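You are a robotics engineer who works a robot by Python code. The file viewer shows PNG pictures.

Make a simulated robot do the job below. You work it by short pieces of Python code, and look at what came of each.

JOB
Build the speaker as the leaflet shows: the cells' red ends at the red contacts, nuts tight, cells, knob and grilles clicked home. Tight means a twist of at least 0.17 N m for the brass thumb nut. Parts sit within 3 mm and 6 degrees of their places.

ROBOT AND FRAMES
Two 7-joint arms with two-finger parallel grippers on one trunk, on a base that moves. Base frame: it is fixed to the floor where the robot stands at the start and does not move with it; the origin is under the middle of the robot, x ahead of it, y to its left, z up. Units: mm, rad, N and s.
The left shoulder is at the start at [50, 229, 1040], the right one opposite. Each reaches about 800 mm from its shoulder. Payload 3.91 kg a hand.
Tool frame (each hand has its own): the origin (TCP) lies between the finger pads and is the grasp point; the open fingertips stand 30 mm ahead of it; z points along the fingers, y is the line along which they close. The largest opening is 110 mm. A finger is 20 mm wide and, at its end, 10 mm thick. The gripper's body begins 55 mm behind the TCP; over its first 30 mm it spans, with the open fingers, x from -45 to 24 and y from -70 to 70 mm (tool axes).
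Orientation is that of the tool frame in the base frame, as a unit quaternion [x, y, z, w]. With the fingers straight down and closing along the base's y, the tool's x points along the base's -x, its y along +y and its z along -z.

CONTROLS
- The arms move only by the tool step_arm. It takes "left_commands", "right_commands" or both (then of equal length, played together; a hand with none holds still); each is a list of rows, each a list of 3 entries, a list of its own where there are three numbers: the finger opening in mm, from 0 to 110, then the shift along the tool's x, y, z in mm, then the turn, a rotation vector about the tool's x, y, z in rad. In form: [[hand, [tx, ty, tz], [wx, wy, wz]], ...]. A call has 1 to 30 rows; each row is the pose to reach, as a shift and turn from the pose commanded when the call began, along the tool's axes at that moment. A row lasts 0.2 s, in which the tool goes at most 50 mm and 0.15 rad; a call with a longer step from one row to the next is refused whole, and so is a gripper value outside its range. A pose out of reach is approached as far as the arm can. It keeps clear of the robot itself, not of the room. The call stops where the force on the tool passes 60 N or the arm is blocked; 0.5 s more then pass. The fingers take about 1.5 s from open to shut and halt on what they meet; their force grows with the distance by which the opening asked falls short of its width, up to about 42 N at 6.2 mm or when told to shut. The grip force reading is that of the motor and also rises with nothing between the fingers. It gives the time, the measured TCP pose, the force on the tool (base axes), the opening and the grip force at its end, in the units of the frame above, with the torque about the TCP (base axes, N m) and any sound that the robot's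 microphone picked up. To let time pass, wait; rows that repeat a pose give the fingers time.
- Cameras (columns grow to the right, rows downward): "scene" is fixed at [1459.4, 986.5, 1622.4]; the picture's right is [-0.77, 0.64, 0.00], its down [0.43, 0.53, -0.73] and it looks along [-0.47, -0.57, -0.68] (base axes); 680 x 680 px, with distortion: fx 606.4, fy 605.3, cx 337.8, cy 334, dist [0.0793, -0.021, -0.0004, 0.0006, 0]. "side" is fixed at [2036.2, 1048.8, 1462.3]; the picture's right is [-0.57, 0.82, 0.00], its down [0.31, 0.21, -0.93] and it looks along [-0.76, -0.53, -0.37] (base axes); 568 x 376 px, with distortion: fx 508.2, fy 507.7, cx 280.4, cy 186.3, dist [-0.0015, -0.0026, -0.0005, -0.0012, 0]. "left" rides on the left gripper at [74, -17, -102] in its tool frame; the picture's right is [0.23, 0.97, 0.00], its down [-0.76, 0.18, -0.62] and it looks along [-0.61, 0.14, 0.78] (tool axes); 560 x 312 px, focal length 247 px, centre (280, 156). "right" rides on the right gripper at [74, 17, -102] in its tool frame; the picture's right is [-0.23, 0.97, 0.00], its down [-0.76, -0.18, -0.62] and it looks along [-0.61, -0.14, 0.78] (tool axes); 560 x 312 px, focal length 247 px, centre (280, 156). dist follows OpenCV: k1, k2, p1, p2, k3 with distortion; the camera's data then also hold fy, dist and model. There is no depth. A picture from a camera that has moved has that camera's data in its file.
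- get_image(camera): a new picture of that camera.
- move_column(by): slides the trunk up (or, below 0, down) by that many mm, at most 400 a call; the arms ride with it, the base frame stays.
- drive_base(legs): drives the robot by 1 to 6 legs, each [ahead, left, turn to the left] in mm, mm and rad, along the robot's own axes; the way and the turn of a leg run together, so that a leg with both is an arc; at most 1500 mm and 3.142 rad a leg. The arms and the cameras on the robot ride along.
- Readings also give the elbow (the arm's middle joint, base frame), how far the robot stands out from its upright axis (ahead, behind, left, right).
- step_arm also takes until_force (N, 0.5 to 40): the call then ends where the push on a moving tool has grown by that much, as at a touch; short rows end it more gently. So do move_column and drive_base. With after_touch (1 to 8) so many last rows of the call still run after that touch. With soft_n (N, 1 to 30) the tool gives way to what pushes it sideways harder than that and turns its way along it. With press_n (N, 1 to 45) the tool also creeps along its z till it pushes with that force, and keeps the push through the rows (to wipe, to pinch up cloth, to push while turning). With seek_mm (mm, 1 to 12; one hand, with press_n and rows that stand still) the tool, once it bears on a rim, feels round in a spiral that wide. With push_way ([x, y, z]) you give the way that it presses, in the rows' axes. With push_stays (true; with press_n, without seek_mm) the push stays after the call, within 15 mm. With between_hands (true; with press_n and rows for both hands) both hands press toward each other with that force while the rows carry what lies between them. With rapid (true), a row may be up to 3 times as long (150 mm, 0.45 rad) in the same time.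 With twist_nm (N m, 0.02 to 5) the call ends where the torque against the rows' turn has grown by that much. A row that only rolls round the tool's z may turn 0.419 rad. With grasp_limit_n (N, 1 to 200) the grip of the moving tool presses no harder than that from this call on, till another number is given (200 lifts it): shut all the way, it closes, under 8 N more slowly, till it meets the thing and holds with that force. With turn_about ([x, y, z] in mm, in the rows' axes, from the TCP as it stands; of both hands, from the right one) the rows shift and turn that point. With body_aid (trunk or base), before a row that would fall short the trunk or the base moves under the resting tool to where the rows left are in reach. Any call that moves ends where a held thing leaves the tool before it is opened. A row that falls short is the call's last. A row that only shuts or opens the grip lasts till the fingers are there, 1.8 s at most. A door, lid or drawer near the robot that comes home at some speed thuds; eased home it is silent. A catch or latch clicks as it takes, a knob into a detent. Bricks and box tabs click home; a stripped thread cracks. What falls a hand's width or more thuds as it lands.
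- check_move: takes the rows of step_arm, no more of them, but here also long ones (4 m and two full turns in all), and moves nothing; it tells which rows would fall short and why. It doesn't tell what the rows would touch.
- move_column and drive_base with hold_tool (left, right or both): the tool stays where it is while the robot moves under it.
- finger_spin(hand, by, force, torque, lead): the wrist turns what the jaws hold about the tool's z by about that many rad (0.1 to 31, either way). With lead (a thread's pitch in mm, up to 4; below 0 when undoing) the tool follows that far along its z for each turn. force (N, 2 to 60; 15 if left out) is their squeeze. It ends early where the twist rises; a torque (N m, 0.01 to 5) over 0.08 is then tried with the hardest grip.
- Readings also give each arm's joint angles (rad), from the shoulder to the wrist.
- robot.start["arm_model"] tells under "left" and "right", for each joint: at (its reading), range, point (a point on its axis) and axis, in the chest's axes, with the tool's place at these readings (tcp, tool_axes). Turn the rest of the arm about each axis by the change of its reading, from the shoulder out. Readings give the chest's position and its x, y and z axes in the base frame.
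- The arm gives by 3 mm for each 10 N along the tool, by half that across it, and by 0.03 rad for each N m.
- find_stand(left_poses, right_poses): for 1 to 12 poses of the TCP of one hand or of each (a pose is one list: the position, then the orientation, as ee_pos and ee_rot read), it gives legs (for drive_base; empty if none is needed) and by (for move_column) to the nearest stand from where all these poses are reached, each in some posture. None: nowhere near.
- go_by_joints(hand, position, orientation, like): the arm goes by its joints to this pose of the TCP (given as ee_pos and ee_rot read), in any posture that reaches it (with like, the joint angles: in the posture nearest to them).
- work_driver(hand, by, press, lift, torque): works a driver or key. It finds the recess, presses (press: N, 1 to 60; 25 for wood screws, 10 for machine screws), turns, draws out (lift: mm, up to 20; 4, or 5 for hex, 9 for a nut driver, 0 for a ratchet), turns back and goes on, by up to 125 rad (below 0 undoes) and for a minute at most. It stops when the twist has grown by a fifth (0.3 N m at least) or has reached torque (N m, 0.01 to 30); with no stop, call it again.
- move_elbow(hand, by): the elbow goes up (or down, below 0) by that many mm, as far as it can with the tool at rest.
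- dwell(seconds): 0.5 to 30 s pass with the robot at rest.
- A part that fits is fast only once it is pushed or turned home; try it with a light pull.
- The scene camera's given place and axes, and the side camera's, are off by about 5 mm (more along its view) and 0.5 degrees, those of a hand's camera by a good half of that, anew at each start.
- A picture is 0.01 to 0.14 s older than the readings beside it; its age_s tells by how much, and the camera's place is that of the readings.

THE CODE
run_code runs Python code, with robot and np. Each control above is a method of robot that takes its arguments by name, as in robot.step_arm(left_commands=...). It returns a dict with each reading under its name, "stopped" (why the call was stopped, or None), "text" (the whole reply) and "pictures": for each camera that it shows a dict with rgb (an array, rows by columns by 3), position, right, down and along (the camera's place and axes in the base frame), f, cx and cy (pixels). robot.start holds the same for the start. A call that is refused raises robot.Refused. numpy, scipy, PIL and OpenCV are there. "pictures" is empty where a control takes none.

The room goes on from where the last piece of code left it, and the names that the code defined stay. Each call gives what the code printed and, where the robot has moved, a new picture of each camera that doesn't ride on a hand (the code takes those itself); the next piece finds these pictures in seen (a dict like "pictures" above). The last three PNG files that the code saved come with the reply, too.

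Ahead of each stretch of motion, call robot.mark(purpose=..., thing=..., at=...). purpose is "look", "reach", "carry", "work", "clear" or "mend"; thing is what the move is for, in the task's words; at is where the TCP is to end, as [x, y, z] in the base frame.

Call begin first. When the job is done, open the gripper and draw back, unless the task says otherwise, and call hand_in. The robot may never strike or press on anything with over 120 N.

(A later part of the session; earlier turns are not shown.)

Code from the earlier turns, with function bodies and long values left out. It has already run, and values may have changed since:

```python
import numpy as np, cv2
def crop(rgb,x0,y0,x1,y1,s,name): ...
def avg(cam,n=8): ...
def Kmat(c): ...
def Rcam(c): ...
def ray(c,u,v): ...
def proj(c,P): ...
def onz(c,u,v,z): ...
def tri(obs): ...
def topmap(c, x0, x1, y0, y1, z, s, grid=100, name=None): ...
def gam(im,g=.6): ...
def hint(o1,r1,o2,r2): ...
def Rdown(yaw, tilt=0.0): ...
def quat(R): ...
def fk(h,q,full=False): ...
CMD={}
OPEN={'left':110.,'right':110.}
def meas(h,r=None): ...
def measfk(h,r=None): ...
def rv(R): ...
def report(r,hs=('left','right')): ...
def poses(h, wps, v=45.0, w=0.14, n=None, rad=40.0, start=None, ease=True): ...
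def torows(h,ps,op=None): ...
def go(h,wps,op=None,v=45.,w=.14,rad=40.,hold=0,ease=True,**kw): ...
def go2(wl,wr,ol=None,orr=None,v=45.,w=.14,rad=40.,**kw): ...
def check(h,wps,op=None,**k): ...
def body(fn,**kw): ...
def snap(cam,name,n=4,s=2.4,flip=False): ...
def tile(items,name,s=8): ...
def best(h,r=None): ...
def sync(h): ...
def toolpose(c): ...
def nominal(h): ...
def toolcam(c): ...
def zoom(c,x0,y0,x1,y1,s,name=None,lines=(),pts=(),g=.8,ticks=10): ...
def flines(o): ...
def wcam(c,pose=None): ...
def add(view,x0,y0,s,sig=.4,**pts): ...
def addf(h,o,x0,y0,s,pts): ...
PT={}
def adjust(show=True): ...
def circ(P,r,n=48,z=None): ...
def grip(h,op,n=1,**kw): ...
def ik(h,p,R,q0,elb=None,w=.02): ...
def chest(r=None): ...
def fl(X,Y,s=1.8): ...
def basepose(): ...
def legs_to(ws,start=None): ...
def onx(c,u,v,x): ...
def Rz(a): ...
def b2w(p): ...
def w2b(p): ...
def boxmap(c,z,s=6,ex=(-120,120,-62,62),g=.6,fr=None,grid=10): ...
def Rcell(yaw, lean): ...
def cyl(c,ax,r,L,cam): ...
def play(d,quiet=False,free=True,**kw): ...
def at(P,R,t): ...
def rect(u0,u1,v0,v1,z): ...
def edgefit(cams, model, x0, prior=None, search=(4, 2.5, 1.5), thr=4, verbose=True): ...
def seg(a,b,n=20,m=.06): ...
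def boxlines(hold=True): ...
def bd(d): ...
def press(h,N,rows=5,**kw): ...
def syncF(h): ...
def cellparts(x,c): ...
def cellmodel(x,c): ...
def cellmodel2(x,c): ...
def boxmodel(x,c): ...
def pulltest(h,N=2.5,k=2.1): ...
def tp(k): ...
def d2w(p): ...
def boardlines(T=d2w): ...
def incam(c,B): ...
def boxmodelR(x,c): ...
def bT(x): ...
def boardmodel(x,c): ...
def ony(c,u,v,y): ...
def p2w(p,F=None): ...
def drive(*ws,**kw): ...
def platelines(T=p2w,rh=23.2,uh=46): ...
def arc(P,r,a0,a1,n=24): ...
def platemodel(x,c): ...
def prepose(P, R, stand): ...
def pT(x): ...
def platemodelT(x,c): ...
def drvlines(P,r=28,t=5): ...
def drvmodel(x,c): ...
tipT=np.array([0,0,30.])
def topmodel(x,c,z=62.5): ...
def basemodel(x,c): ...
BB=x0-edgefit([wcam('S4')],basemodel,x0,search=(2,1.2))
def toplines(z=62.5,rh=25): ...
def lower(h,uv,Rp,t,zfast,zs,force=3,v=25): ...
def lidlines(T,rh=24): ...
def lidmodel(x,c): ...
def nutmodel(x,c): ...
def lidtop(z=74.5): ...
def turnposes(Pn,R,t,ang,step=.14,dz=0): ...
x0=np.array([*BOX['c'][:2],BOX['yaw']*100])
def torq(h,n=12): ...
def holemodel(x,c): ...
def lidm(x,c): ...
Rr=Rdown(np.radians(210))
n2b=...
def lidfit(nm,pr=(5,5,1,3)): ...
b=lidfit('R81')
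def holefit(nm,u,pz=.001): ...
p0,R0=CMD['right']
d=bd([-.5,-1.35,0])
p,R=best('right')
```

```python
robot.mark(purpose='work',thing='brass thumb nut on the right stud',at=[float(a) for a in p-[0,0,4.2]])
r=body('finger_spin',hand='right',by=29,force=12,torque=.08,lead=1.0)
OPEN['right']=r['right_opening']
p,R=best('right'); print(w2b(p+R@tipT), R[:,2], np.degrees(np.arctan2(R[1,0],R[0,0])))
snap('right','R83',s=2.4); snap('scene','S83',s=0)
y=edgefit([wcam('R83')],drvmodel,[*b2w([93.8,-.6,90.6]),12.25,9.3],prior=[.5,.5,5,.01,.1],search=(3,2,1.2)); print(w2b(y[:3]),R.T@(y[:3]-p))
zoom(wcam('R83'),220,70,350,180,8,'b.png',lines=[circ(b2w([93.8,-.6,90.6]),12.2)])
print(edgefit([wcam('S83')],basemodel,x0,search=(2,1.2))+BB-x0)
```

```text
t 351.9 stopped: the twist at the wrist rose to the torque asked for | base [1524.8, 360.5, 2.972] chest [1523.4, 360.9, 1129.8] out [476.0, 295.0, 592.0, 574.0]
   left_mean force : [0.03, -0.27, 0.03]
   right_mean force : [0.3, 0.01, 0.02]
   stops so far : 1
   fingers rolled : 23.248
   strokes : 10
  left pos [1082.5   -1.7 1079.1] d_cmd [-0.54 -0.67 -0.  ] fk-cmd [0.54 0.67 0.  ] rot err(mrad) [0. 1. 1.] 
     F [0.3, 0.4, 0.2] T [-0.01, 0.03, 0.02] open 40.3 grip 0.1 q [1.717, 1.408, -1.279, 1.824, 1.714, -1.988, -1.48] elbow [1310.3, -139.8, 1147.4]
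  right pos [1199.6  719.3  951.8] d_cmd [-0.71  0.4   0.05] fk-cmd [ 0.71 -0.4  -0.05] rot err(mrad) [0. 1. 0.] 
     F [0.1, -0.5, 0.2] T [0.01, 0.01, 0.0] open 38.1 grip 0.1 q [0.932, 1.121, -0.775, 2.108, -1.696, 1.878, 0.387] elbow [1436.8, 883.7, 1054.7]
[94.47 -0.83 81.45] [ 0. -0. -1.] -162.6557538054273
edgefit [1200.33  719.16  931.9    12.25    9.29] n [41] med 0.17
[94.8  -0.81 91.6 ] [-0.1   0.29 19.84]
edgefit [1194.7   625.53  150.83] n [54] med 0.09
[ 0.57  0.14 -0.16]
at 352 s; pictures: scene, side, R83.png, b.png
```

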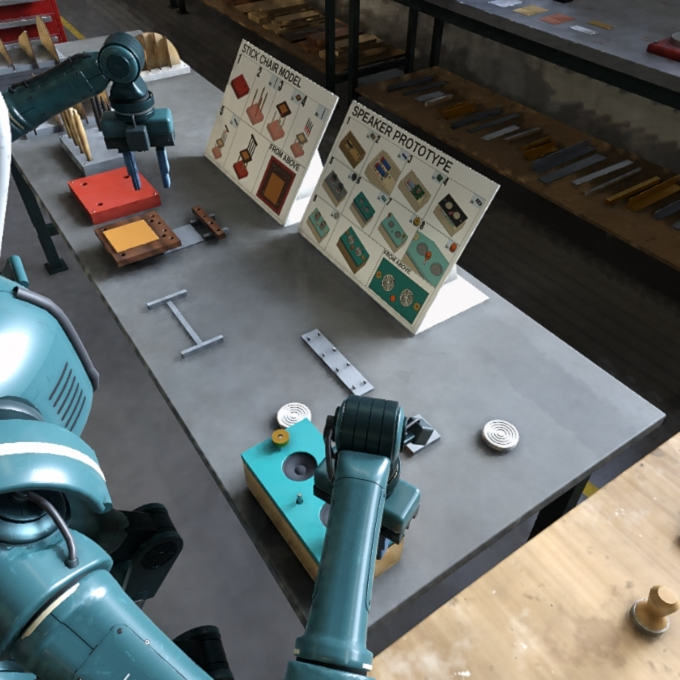

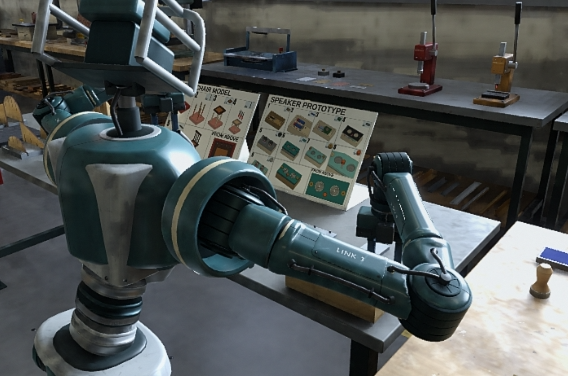

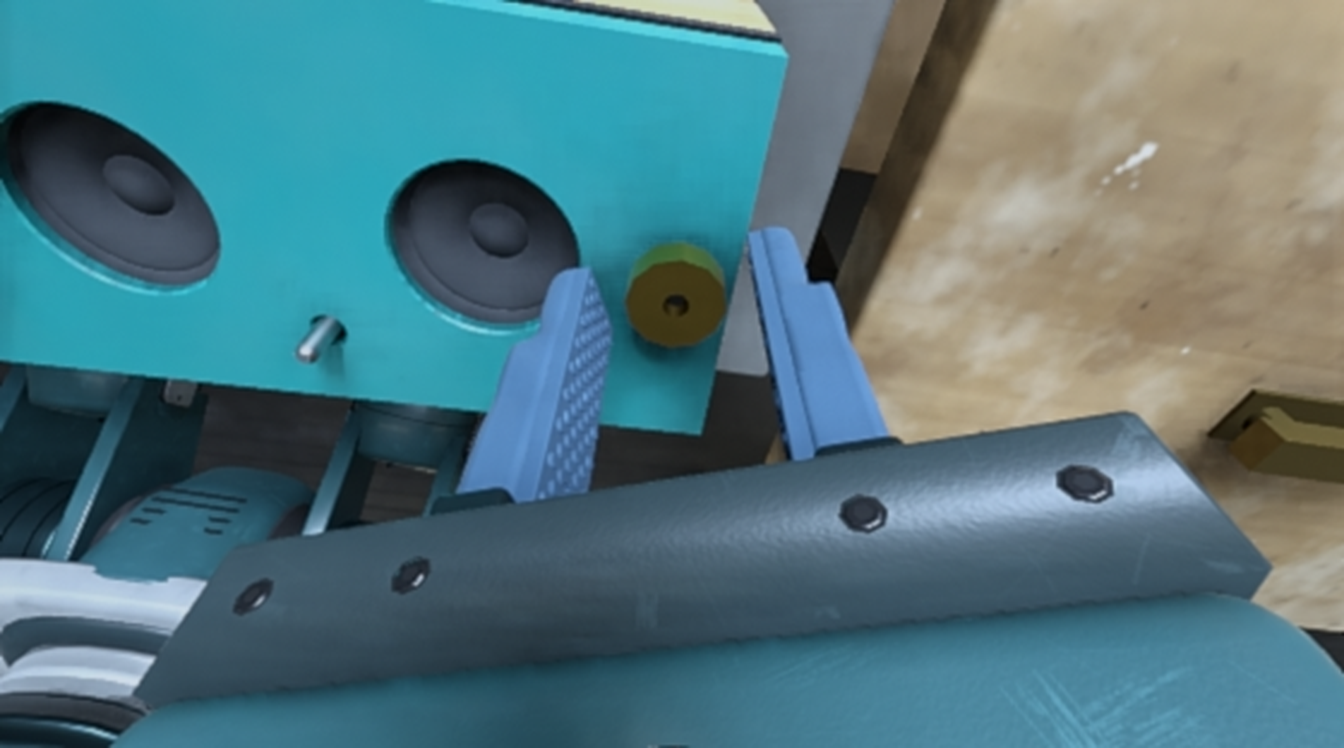

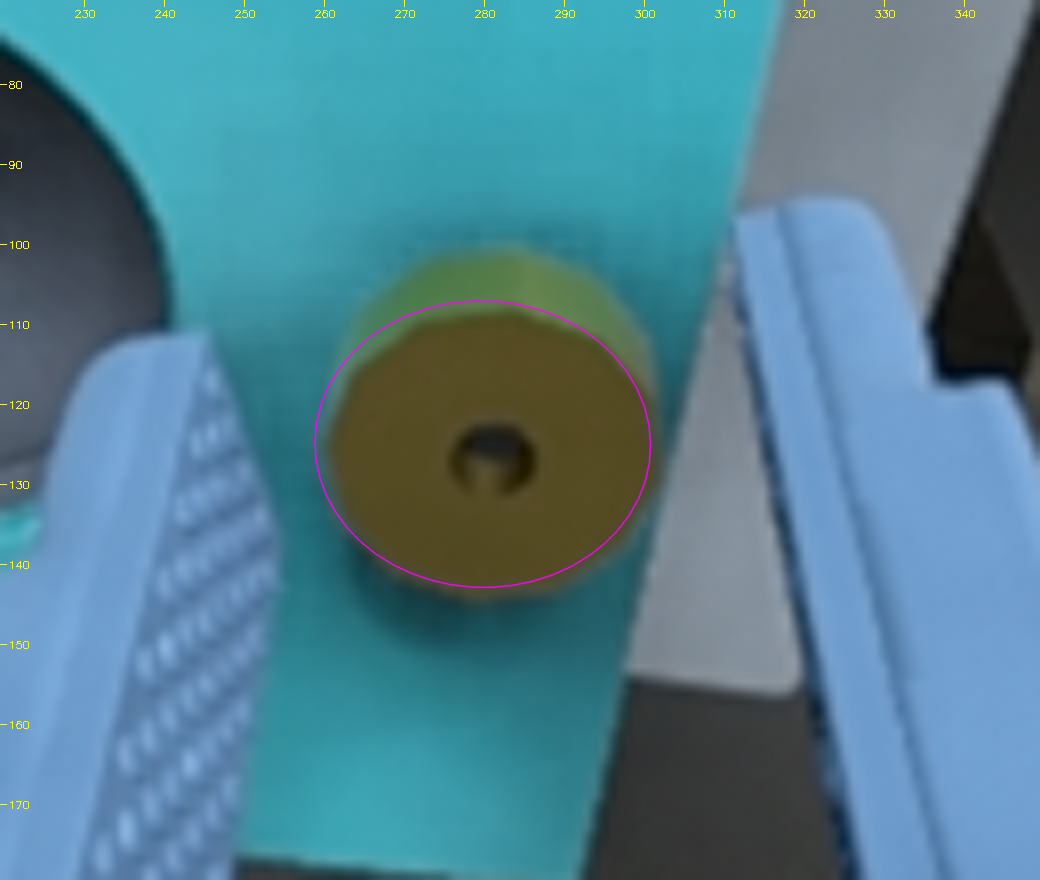

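```python
robot.mark(purpose='work',thing='brass thumb nut on the right stud',at=[float(a) for a in p])
r=grip('right',0,grasp_limit_n=30)
p0,R0=CMD['right']
ps=[(p0,Rz(-a)@R0) for a in (.05,.14,.24,.34,.43,.51,.57,.6,.6,.6)]
r=play({'right':(ps,None)},press_n=8,twist_nm=.36)
p,R=best('right'); print(w2b(p+R@tipT), np.degrees(np.arctan2(R[1,0],R[0,0])))
snap('scene','S84',s=0); print(edgefit([wcam('S84')],basemodel,x0,search=(2,1.2))+BB-x0)
snap('right','R84',s=0); zoom(wcam('R84'),220,70,350,180,8,'b.png')
```

```text
t 353.3 stopped: None | base [1524.8, 360.5, 2.972] chest [1523.4, 360.9, 1129.8] out [476.0, 295.0, 592.0, 574.0]
   left_mean force : [-0.02, -0.29, 0.05]
   right_mean force : [0.09, -0.01, -0.19]
   right joints allow a turn about the tool's z of : [2.618, -3.316]
   stops so far : 1
  right pos [1199.7  719.4  951.8] d_cmd [-0.61  0.5   0.05] fk-cmd [ 0.71 -0.4  -0.05] rot err(mrad) [0. 1. 0.] 
     F [-0.2, 0.5, -0.2] T [0.0, 0.0, 0.01] open 22.6 grip 25.2 q [0.932, 1.121, -0.775, 2.108, -1.696, 1.878, 0.386] elbow [1436.8, 883.7, 1054.7]
t 355.5 stopped: None | base [1524.8, 360.5, 2.972] chest [1523.8, 360.5, 1129.8] out [476.0, 295.0, 592.0, 573.0]
   left_mean force : [-0.06, 0.29, -0.07]
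   right_mean force : [0.29, 0.35, 8.16]
   right joints allow a turn about the tool's z of : [1.92, -4.014]
   stops so far : 1
  right pos [1199.8  719.5  951.7] d_cmd [-0.51  0.6  -0.05] fk-cmd [ 1.14 -0.83 -0.47] rot err(mrad) [0. 2. 6.] 
     F [-0.1, 0.6, 8.1] T [0.0, -0.09, 0.07] open 22.6 grip 24.9 q [0.911, 1.115, -0.752, 2.112, -1.707, 1.885, 0.979] elbow [1432.9, 884.7, 1052.3]
[94.41 -1.04 81.19] 163.33710648503094
edgefit [1194.72  625.36  150.67] n [55] med 0.09
[ 0.59 -0.03 -0.32]
at 356 s; pictures: scene, side, b.png
```

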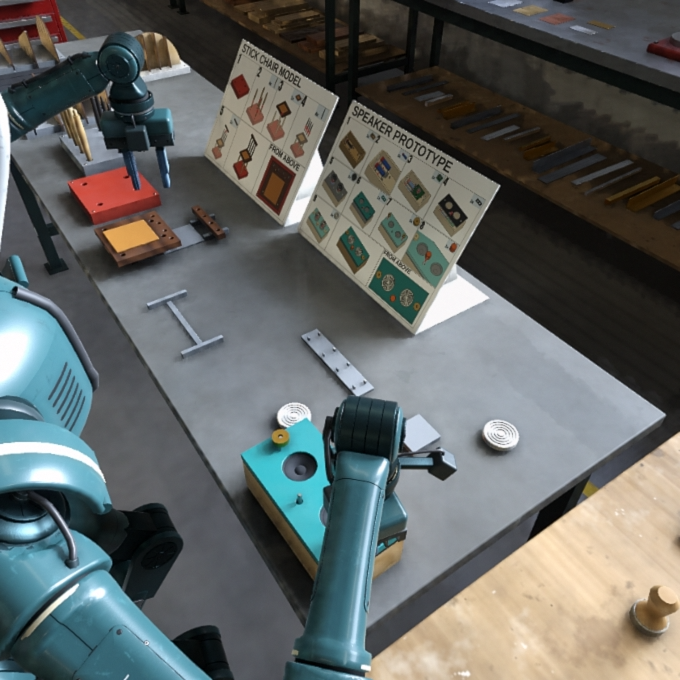

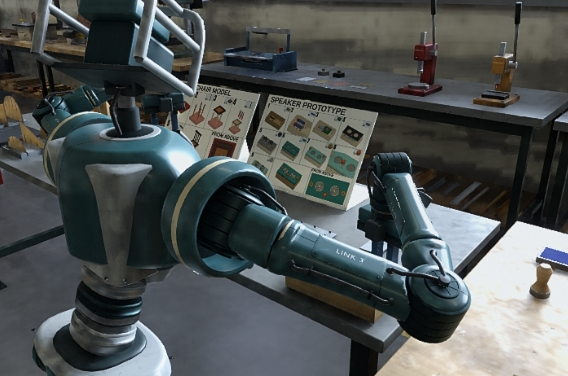

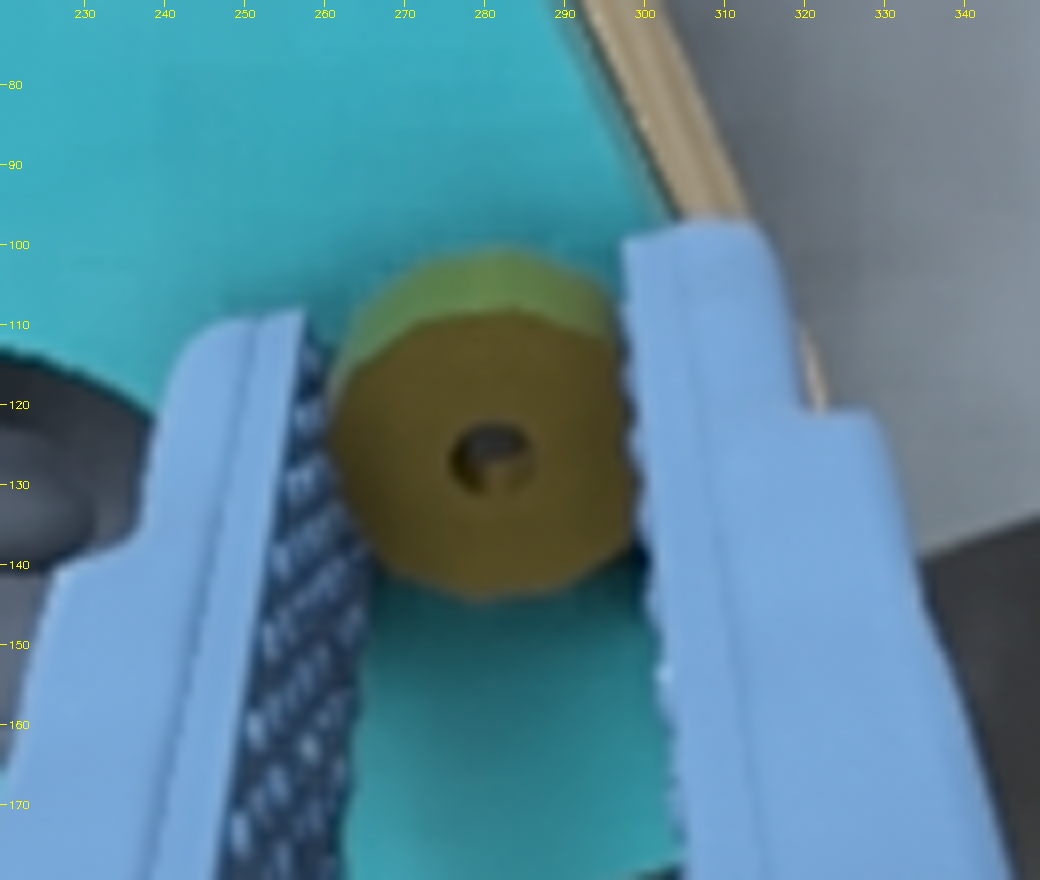

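```python
p0,R0=CMD['right']
ps=[(p0,Rz(-a)@R0) for a in list(np.arange(.09,1.63,.09))+[1.65,1.65]]
r=play({'right':(ps,None)},press_n=8,twist_nm=.2)
p,R=best('right'); print(w2b(p+R@tipT), np.degrees(np.arctan2(R[1,0],R[0,0])))
snap('scene','S84',s=0); print(edgefit([wcam('S84')],basemodel,x0,search=(2,1.2))+BB-x0)
snap('right','R84',s=0); zoom(wcam('R84'),220,70,350,180,8,'b.png')
```

```text
t 362.9 stopped: None | base [1524.8, 360.5, 2.972] chest [1523.8, 360.5, 1129.8] out [437.0, 295.0, 592.0, 571.0]
   right joints allow a turn about the tool's z of : [0.349, -5.585]
   stops so far : 1
  right pos [1201.2  717.2  951.8] d_cmd [ 0.58 -1.59  0.31] fk-cmd [ 1.14 -0.39 -0.14] rot err(mrad) [-2.  2.  7.] 
     F [0.8, 0.1, 8.8] T [-0.02, -0.13, 0.21] open 22.6 grip 25.0 q [0.857, 1.089, -0.682, 2.114, -1.73, 1.922, 2.616] elbow [1433.6, 884.6, 1043.3]
[93.54 -1.93 81.28] 69.22908256595132
edgefit [1194.66  625.34  150.71] n [55] med 0.1
[ 0.54 -0.05 -0.28]
at 363 s; pictures: scene, side, b.png
```

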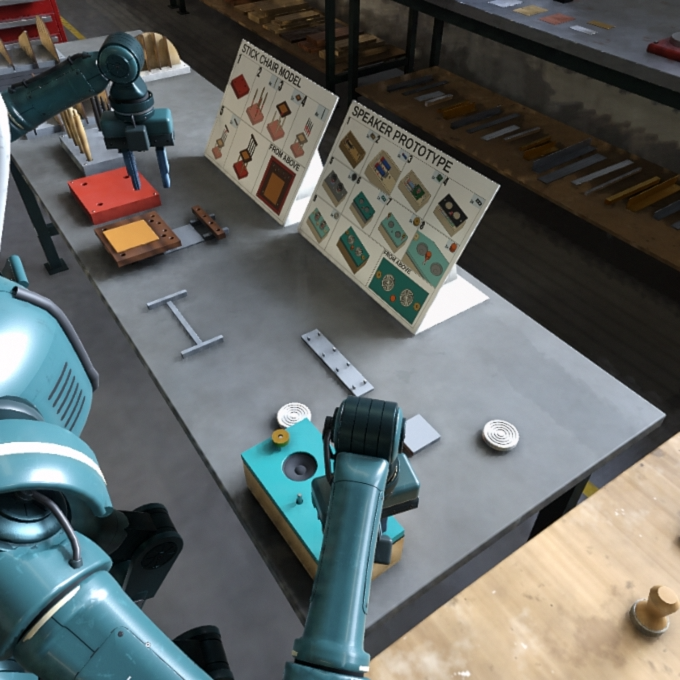

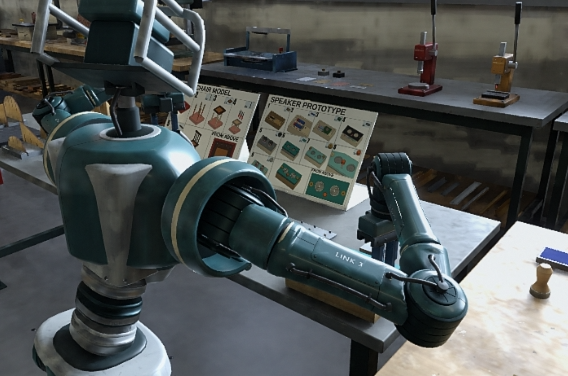

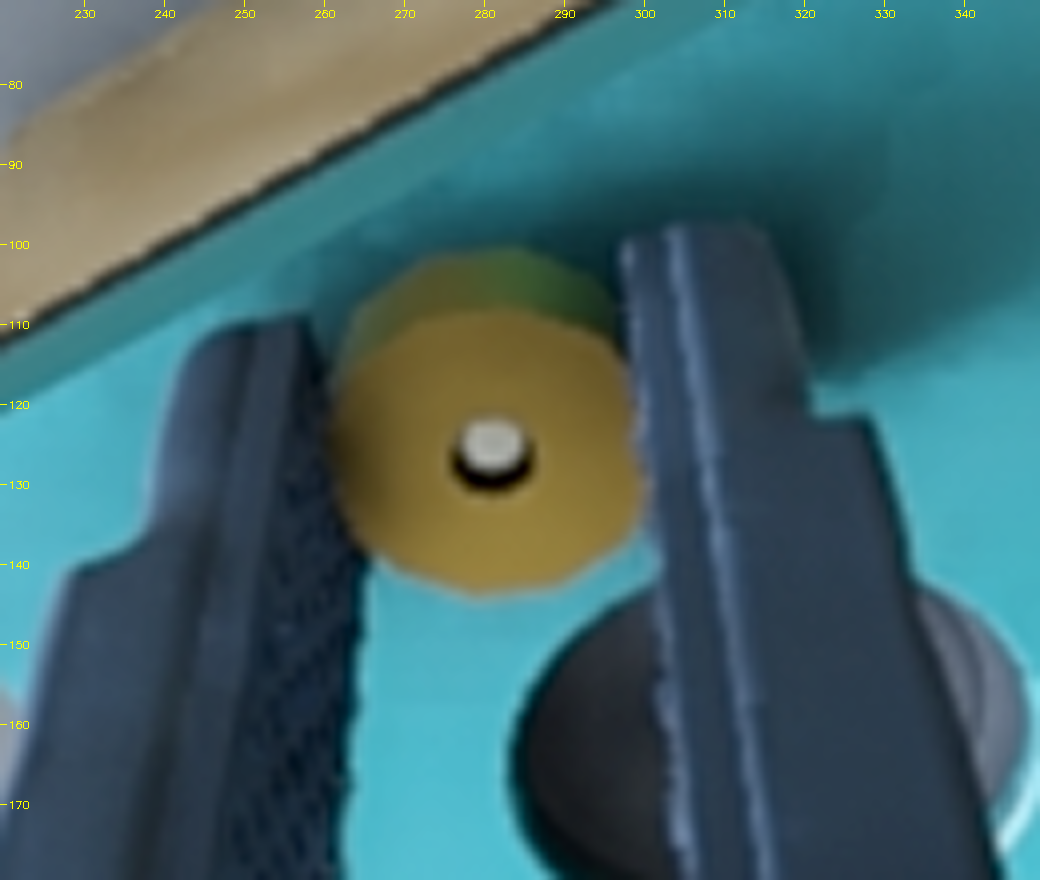

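```python
p0,R0=CMD['right']
ps=[(p0,Rz(-a)@R0) for a in (.04,.09,.14,.17,.17,.17)]
r=play({'right':(ps,None)},press_n=8)
p,R=best('right'); print(w2b(p+R@tipT), np.degrees(np.arctan2(R[1,0],R[0,0])))
snap('scene','S85',s=0); print(edgefit([wcam('S85')],basemodel,x0,search=(2,1.2))+BB-x0)
snap('right','R85',s=2.4)
zoom(wcam('S85'),295,190,465,335,7,'a.png')
```

```text
t 364.3 stopped: None | base [1524.8, 360.5, 2.972] chest [1523.8, 360.5, 1129.8] out [439.0, 295.0, 592.0, 570.0]
   left_mean force : [0.36, -0.09, 0.12]
   right_mean force : [0.59, 0.64, 7.96]
   right joints allow a turn about the tool's z of : [0.175, -5.76]
   stops so far : 1
  right pos [1201.2  717.   951.7] d_cmd [-0.28 -0.8   0.12] fk-cmd [ 0.22  0.6  -0.65] rot err(mrad) [ 5. -2. -3.] 
     F [0.1, 1.1, 8.3] T [-0.06, -0.11, 0.24] open 22.6 grip 25.0 q [0.853, 1.082, -0.677, 2.112, -1.735, 1.932, 2.789] elbow [1428.2, 879.5, 1038.2]
[93.57 -1.98 81.01] 59.33120117506012
edgefit [1194.67  625.37  150.71] n [54] med 0.07
[ 0.54 -0.02 -0.29]
at 364 s; pictures: scene, side, R85.png, a.png
```

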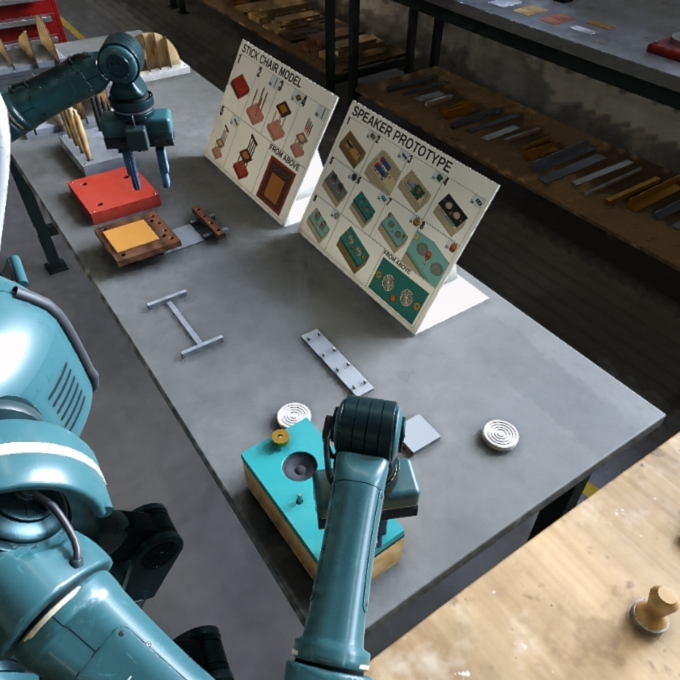

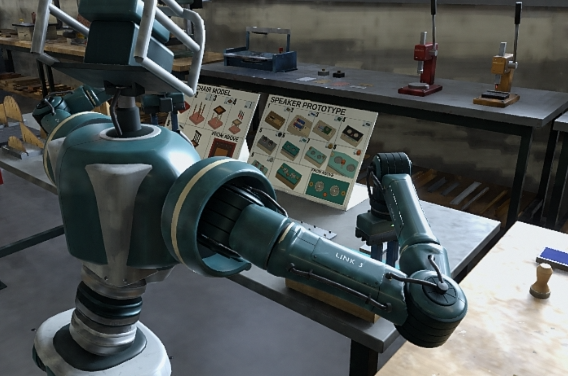

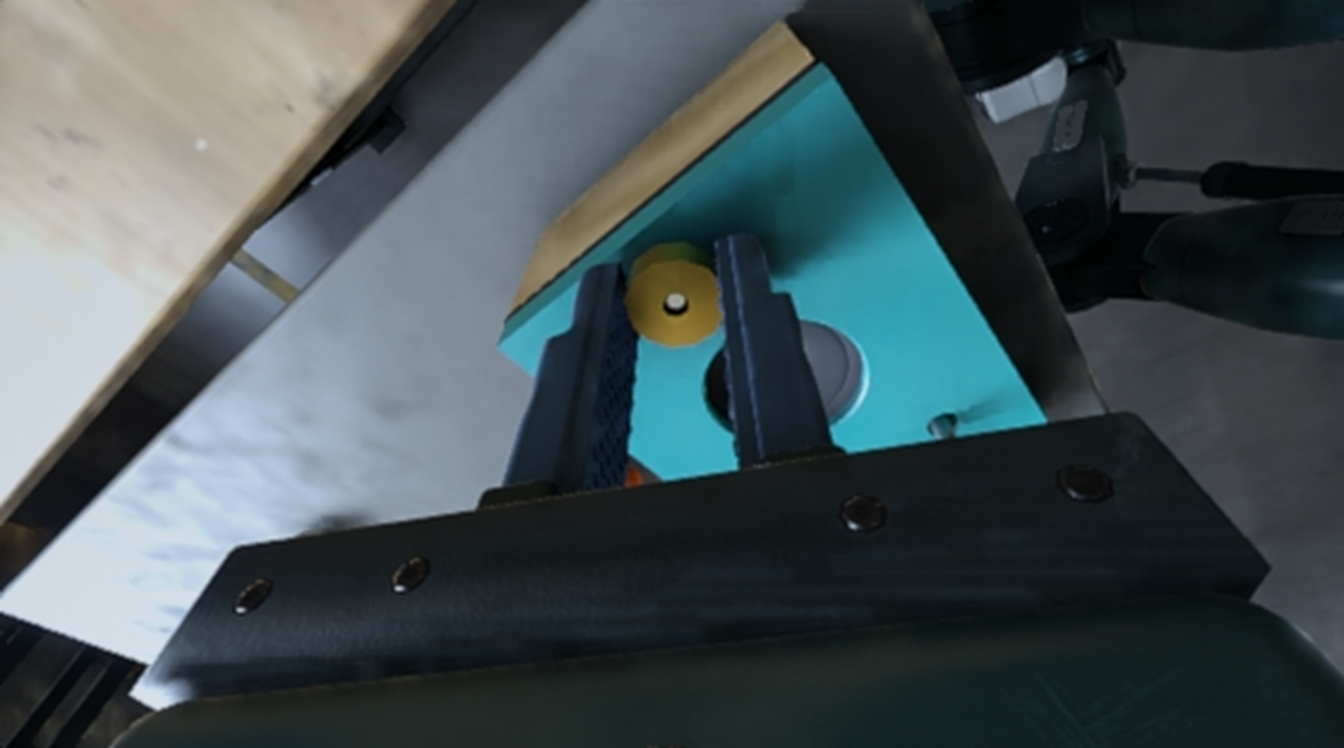

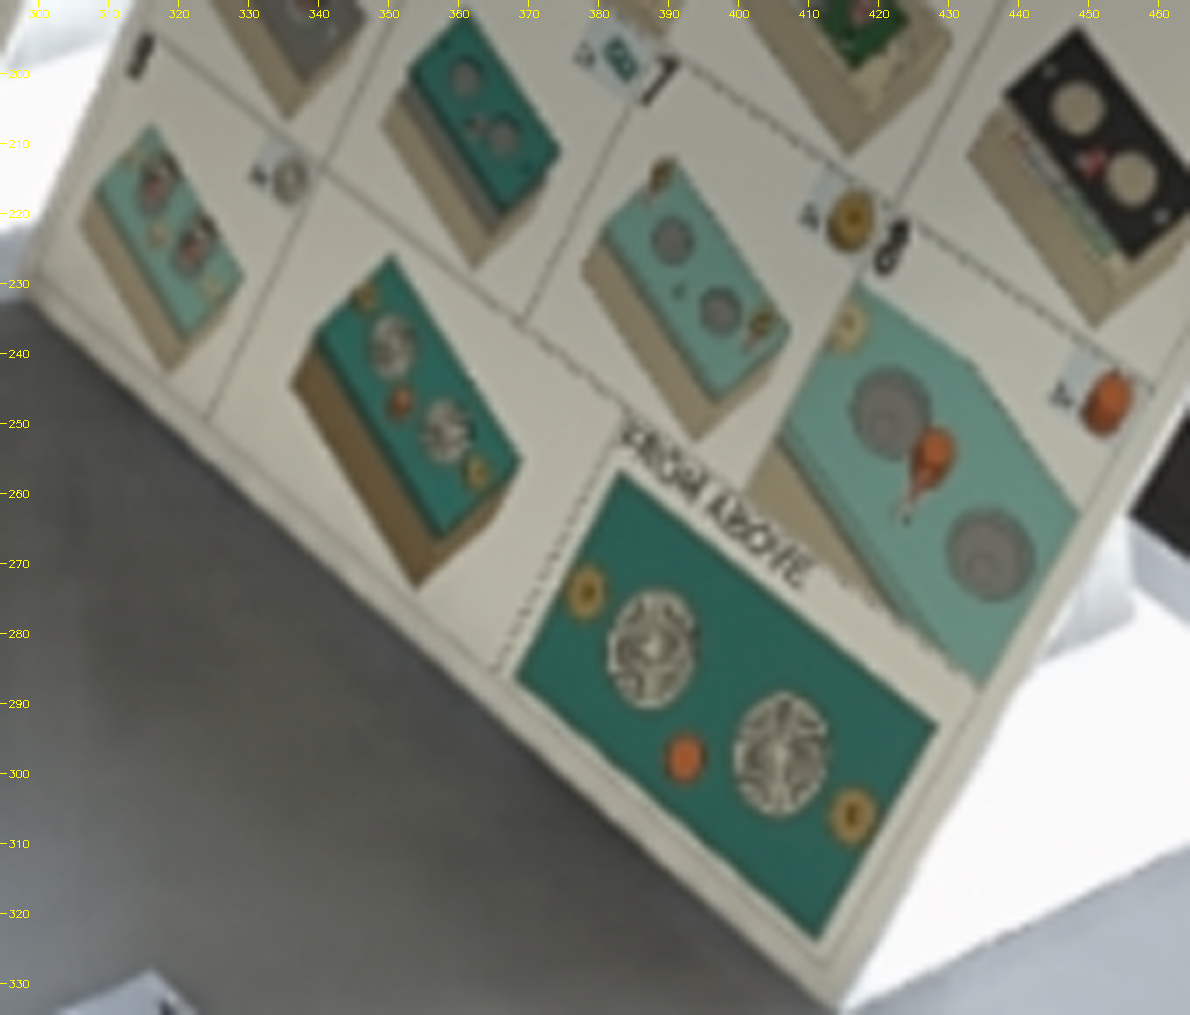

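```python
pm,Rm=best('right'); syncF('right')
Rk=Rdown(np.radians(150))
robot.mark(purpose='clear',thing='brass thumb nut on the right stud',at=[float(a) for a in pm+[0,0,30]])
r=play({'right':([CMD['right']]+poses('right',[(pm+[0,0,30],None)],v=25),38)})
wps=[([1105,645,1000],Rdown(np.radians(118))),(PT['knob']+[0,0,85],Rk)]
r2=check('right',wps,rad=50)
if not r['stopped'] and 'every row' in r2['text']:
    robot.mark(purpose='reach',thing='knob',at=[float(a) for a in PT['knob']+[0,0,20]])
    r=go('right',wps,rad=50)
    snap('right','R86',s=2.4); snap('scene','S86',s=0)
    xk=edgefit([wcam('R86'),wcam('S77')],drvmodel,[*PT['knob'],11,14],search=(4,2,1.2))
    u,v=proj(wcam('R86'),xk[:3])[0].astype(int)
    zoom(wcam('R86'),u-40,v-35,u+40,v+35,12,'a.png',lines=drvlines(xk[:3],*xk[3:])[:2])
```

```text
t 366.2 stopped: None | base [1524.8, 360.5, 2.972] chest [1522.8, 360.7, 1131.5] out [440.0, 295.0, 592.0, 573.0]
   right joints allow a turn about the tool's z of : [0.175, -5.76]
   stops so far : 1
  right pos [1198.   718.5  981.5] d_cmd [-3.45  0.8   0.19] fk-cmd [-1.65  1.5   0.81] rot err(mrad) [ -1.  -0. -12.] 
     F [0.1, -0.3, -0.1] T [0.03, 0.0, 0.03] open 37.4 grip 0.1 q [1.025, 1.114, -0.78, 2.1, -1.637, 1.939, 2.822] elbow [1425.3, 885.4, 1067.1]
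check 13 rows: every row is in reach
t 369.3 stopped: None | base [1524.8, 360.5, 2.972] chest [1521.7, 360.3, 1130.0] out [590.0, 295.0, 592.0, 468.0]
   right joints allow a turn about the tool's z of : [1.745, -4.189]
   stops so far : 1
  right pos [1059.4  617.5  939.5] d_cmd [-1.31  0.05  0.43] fk-cmd [-2.34  0.29  1.43] rot err(mrad) [-0. -8. -5.] 
     F [0.6, -0.3, -0.1] T [0.0, 0.03, 0.03] open 37.4 grip 0.1 q [1.414, 0.648, -1.347, 1.595, -1.689, 1.705, 1.283] elbow [1283.8, 805.5, 1091.5]
edgefit [1061.65  617.95  855.32   10.59   17.51] n [44, 44] med 0.18
at 369 s; pictures: scene, side, R86.png, a.png
```

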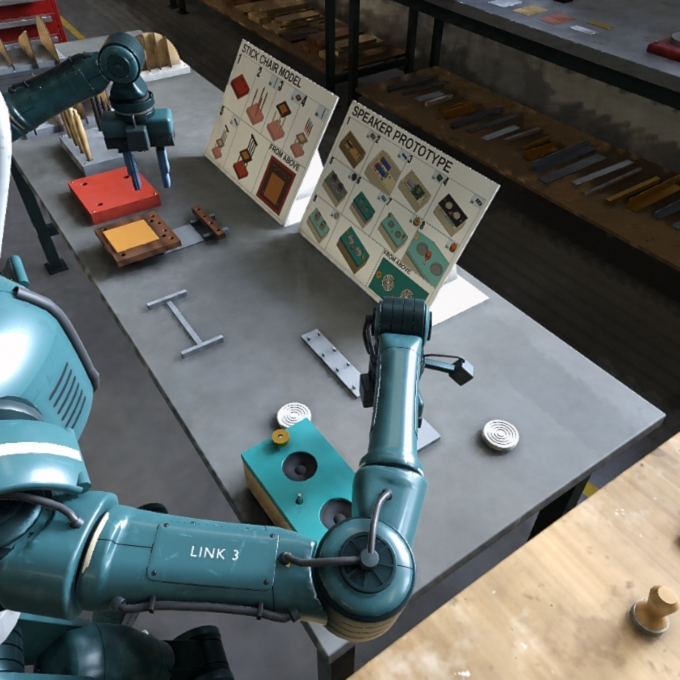

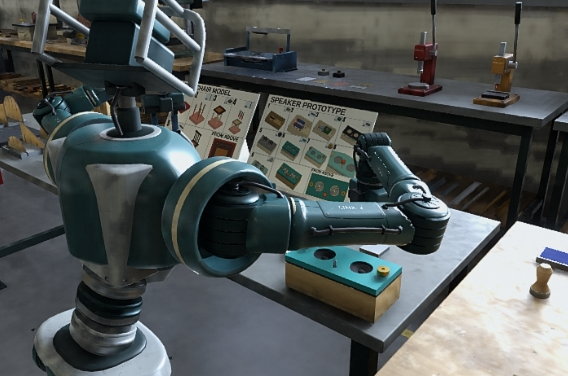

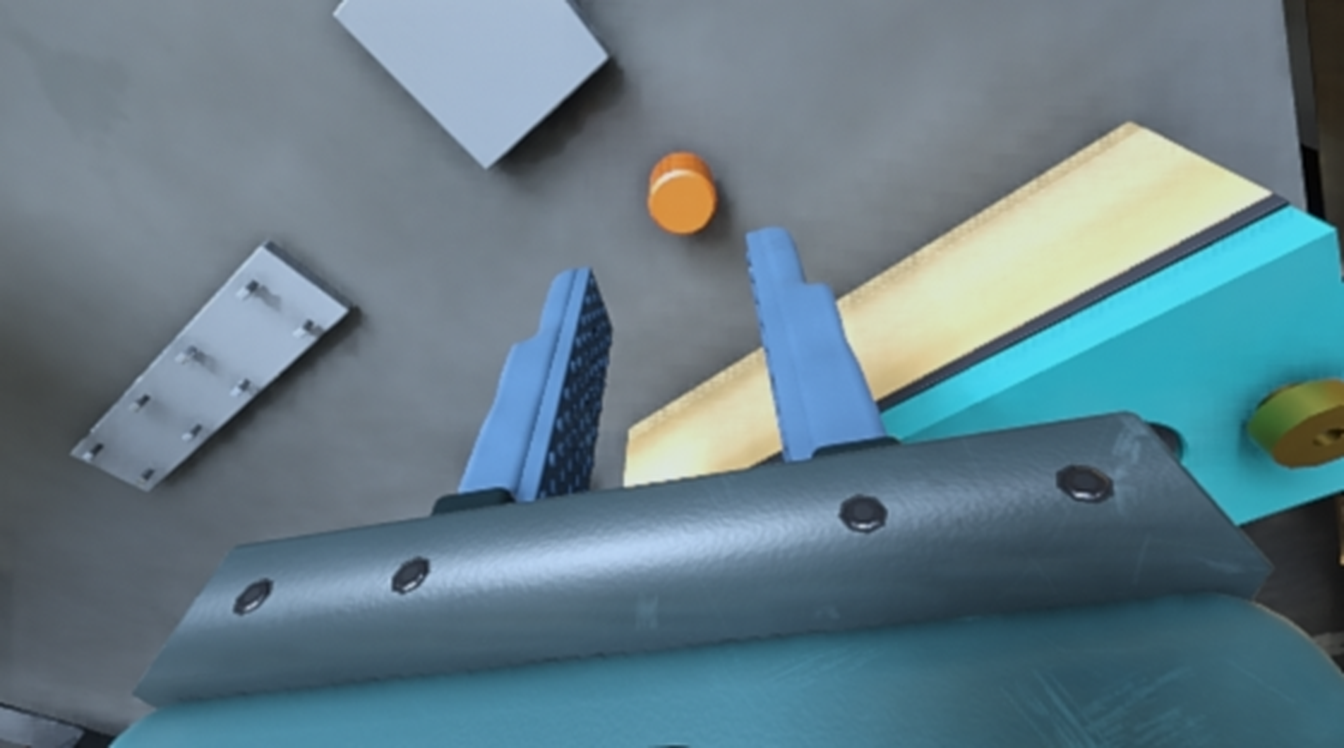

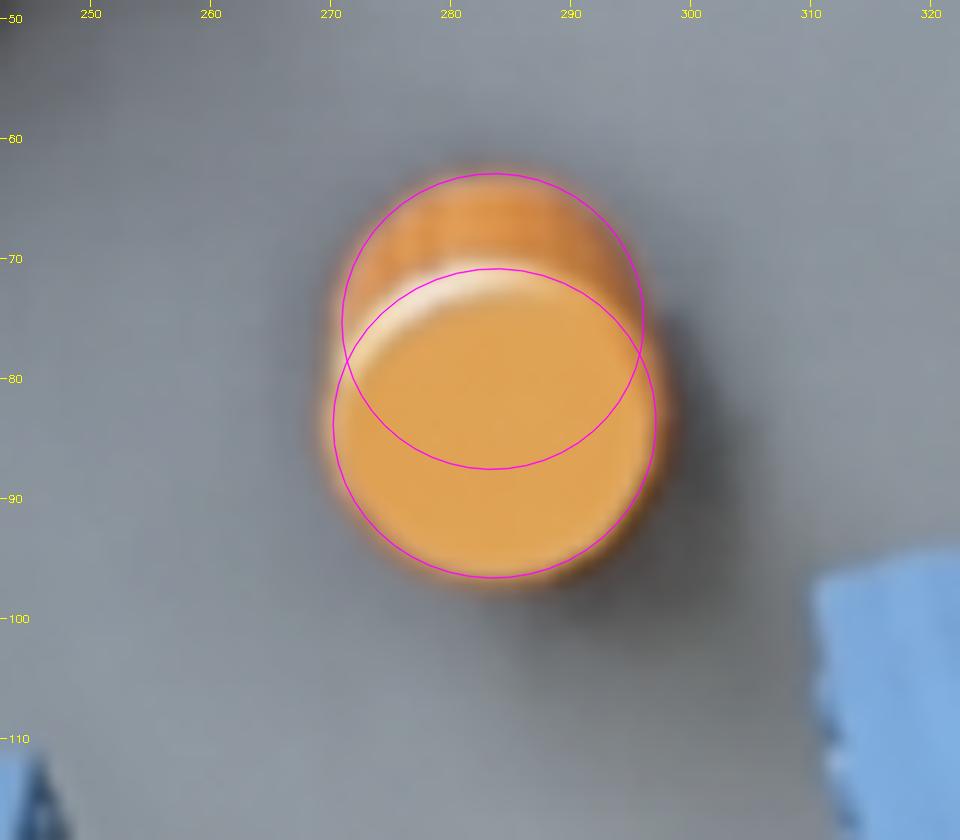

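```python
snap('side','D86',s=0); zoom(wcam('D86'),275,225,445,330,7,'b.png',g=.7)
r=go('right',[([1061.6,617.8,874.5],Rk)],v=25)
snap('right','R87',s=0)
p,R=best('right')
def knobmodel(x,c):
    P=np.array([x[0],x[1],x[2]]); r,t=x[3:5]; d=np.array(c['position'])-P; a=np.degrees(np.arctan2(d[1],d[0]))
    return [arc(P+[0,0,t],r,a+95,a+265,24),arc(P,r,a-75,a+75,20)]
y=edgefit([wcam('R87')],knobmodel,[1061.6,617.8,839.8,11,14.5],prior=[20,20,.01,1,3],search=(3,2,1.2)); e=R.T@(y[:3]-p); print('knob bottom in tool',e)
if not r['stopped'] and abs(e[0])<1.8 and abs(e[1])<2.5:
    r=grip('right',0,grasp_limit_n=40)
    snap('right','R88',s=0); p,R=best('right')
    y=edgefit([wcam('R88')],knobmodel,y,prior=[20,20,.01,.01,.01],search=(3,2,1.2)); e=R.T@(y[:3]-p); print('knob bottom in tool',e)
    zoom(wcam('R88'),220,70,350,180,8,'a.png',lines=knobmodel(y,wcam('R88')))
```

```text
t 370.8 stopped: None | base [1524.8, 360.5, 2.972] chest [1521.8, 360.3, 1130.0] out [589.0, 295.0, 592.0, 467.0]
   right joints allow a turn about the tool's z of : [1.745, -4.189]
   stops so far : 1
  right pos [1059.4  619.1  874.9] d_cmd [-2.2  1.3  0.4] fk-cmd [-2.26  0.14  0.24] rot err(mrad) [-0. -8. -7.] 
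     F [0.3, -0.3, 0.0] T [0.0, 0.0, -0.01] open 37.4 grip 0.1 q [1.306, 0.646, -1.398, 1.576, -1.777, 1.587, 1.269] elbow [1294.5, 805.0, 1066.1]
edgefit [1061.01  618.53  839.8    10.85   16.25] n [44] med 0.16
knob bottom in tool [-1.19  0.71 35.03]
t 371.5 stopped: None | base [1524.8, 360.5, 2.972] chest [1521.8, 360.3, 1130.0] out [589.0, 295.0, 592.0, 469.0]
   left_mean force : [0.12, -0.02, -0.35]
   right_mean force : [-0.15, 0.03, 0.09]
   right joints allow a turn about the tool's z of : [1.745, -4.189]
   stops so far : 1
  right pos [1059.5  619.3  874.9] d_cmd [-0.66  1.03  0.19] fk-cmd [-0.02  0.12 -0.48] rot err(mrad) [-10.   5.  -4.] 
     F [-0.4, -0.5, -0.4] T [0.04, -0.01, -0.01] open 20.8 grip 42.7 q [1.302, 0.653, -1.395, 1.583, -1.777, 1.58, 1.269] elbow [1294.5, 808.2, 1065.1]
edgefit [1061.09  618.36  839.8    10.85   16.25] n [37] med 0.2
knob bottom in tool [-1.17  0.47 34.77]
at 372 s; pictures: scene, side, b.png, a.png
```

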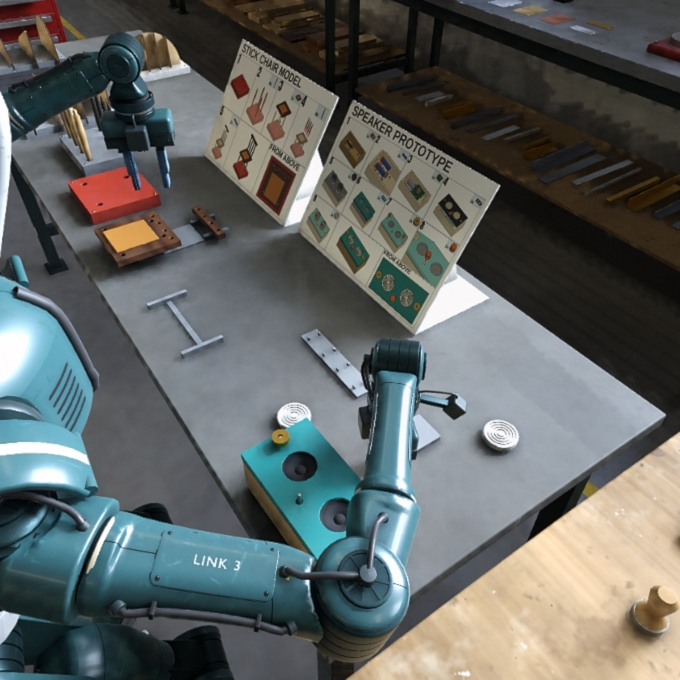

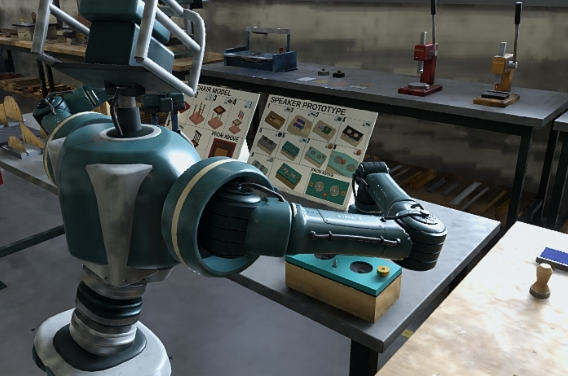

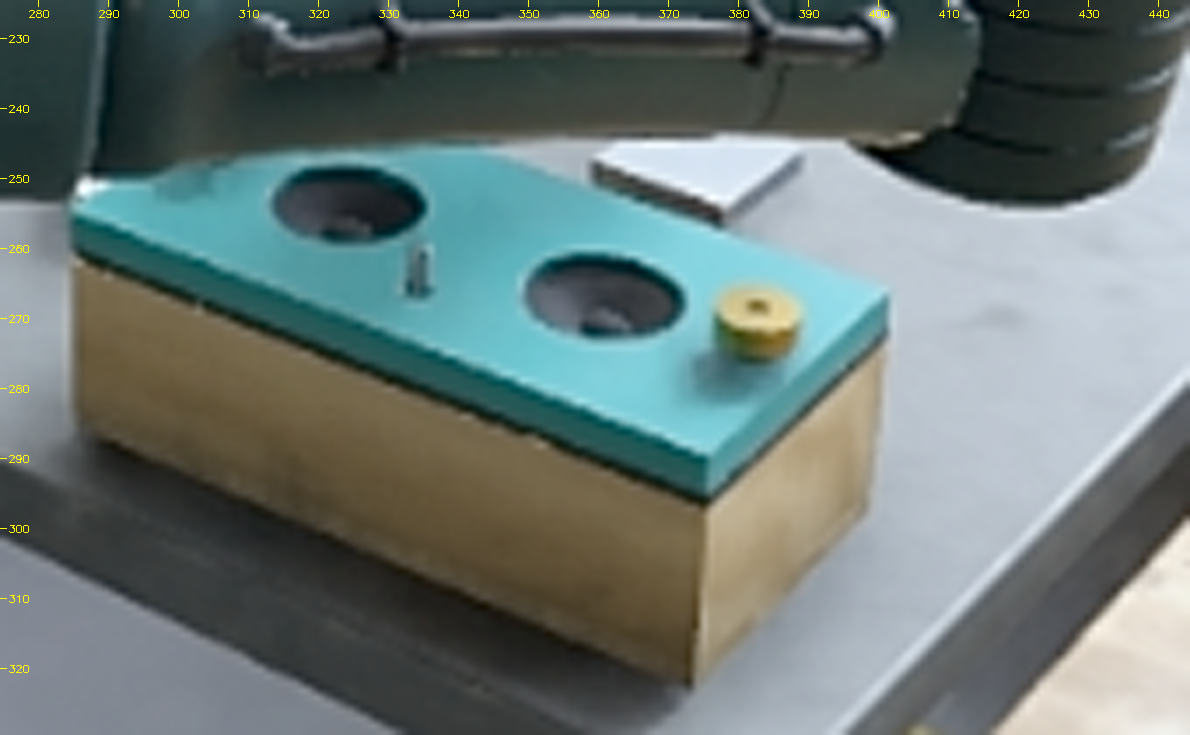

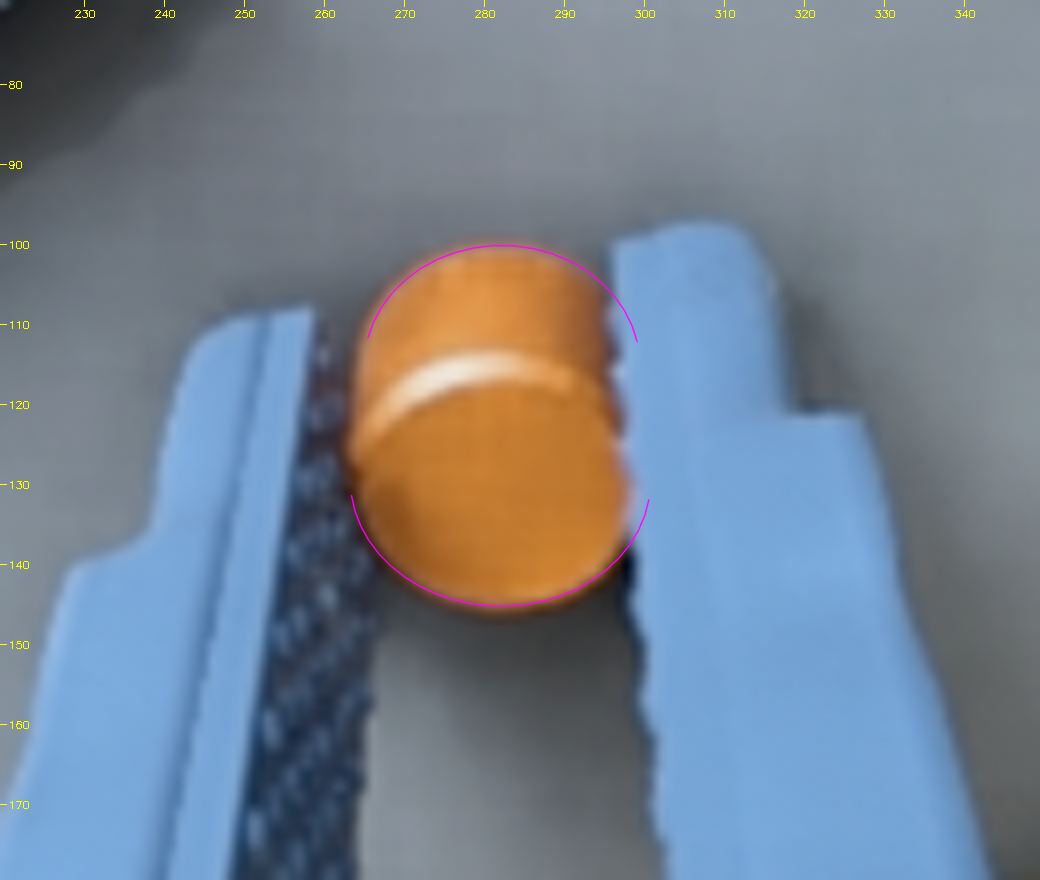

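```python
kb=np.array([-1.15,.3,34.8]); kax=R.T@[0,0,-1.]; print(kax)
Rk2=Rz(np.radians(48))@R
over=at(b2w([0,-30,124]),Rk2,kb)
wps=[(p+[15,0,125],Rz(np.radians(18))@R),over]
r2=check('right',wps,rad=50)
if 'every row' in r2['text']:
    robot.mark(purpose='carry',thing='knob',at=[float(a) for a in at(b2w([0,-30,82]),Rk2,kb)[0]])
    r=go('right',wps,rad=50)
    snap('right','R89',s=2.4); snap('scene','S89',s=0)
    zoom(wcam('R89'),240,60,320,150,11,'b.png',lines=[circ(b2w([0,-30,91.2]),2),circ(b2w([0,-30,77.5]),3)])
    lidfit('R89')
```

```text
[0.   0.01 1.  ]
check 9 rows: every row is in reach
t 373.7 stopped: None | base [1524.8, 360.5, 2.972] chest [1521.8, 360.3, 1129.7] out [433.0, 295.0, 592.0, 546.0]
   right joints allow a turn about the tool's z of : [2.094, -3.665]
   stops so far : 1
  right pos [1227.9  621.7  998.2] d_cmd [ 5.6  -0.57 -0.9 ] fk-cmd [ 4.66 -0.9   0.02] rot err(mrad) [-2.  3. -3.] 
     F [0.7, 0.4, -0.8] T [0.02, 0.0, -0.01] open 20.8 grip 41.6 q [1.484, 1.011, -1.244, 2.274, -1.433, 1.787, 0.799] elbow [1375.0, 873.8, 1120.0]
edgefit [ -0.59  -1.01  -0.35  77.34 109.4   55.3   24.55   0.     0.  ] n [71] med 0.2
at 374 s; pictures: scene, side, R89.png, b.png
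```

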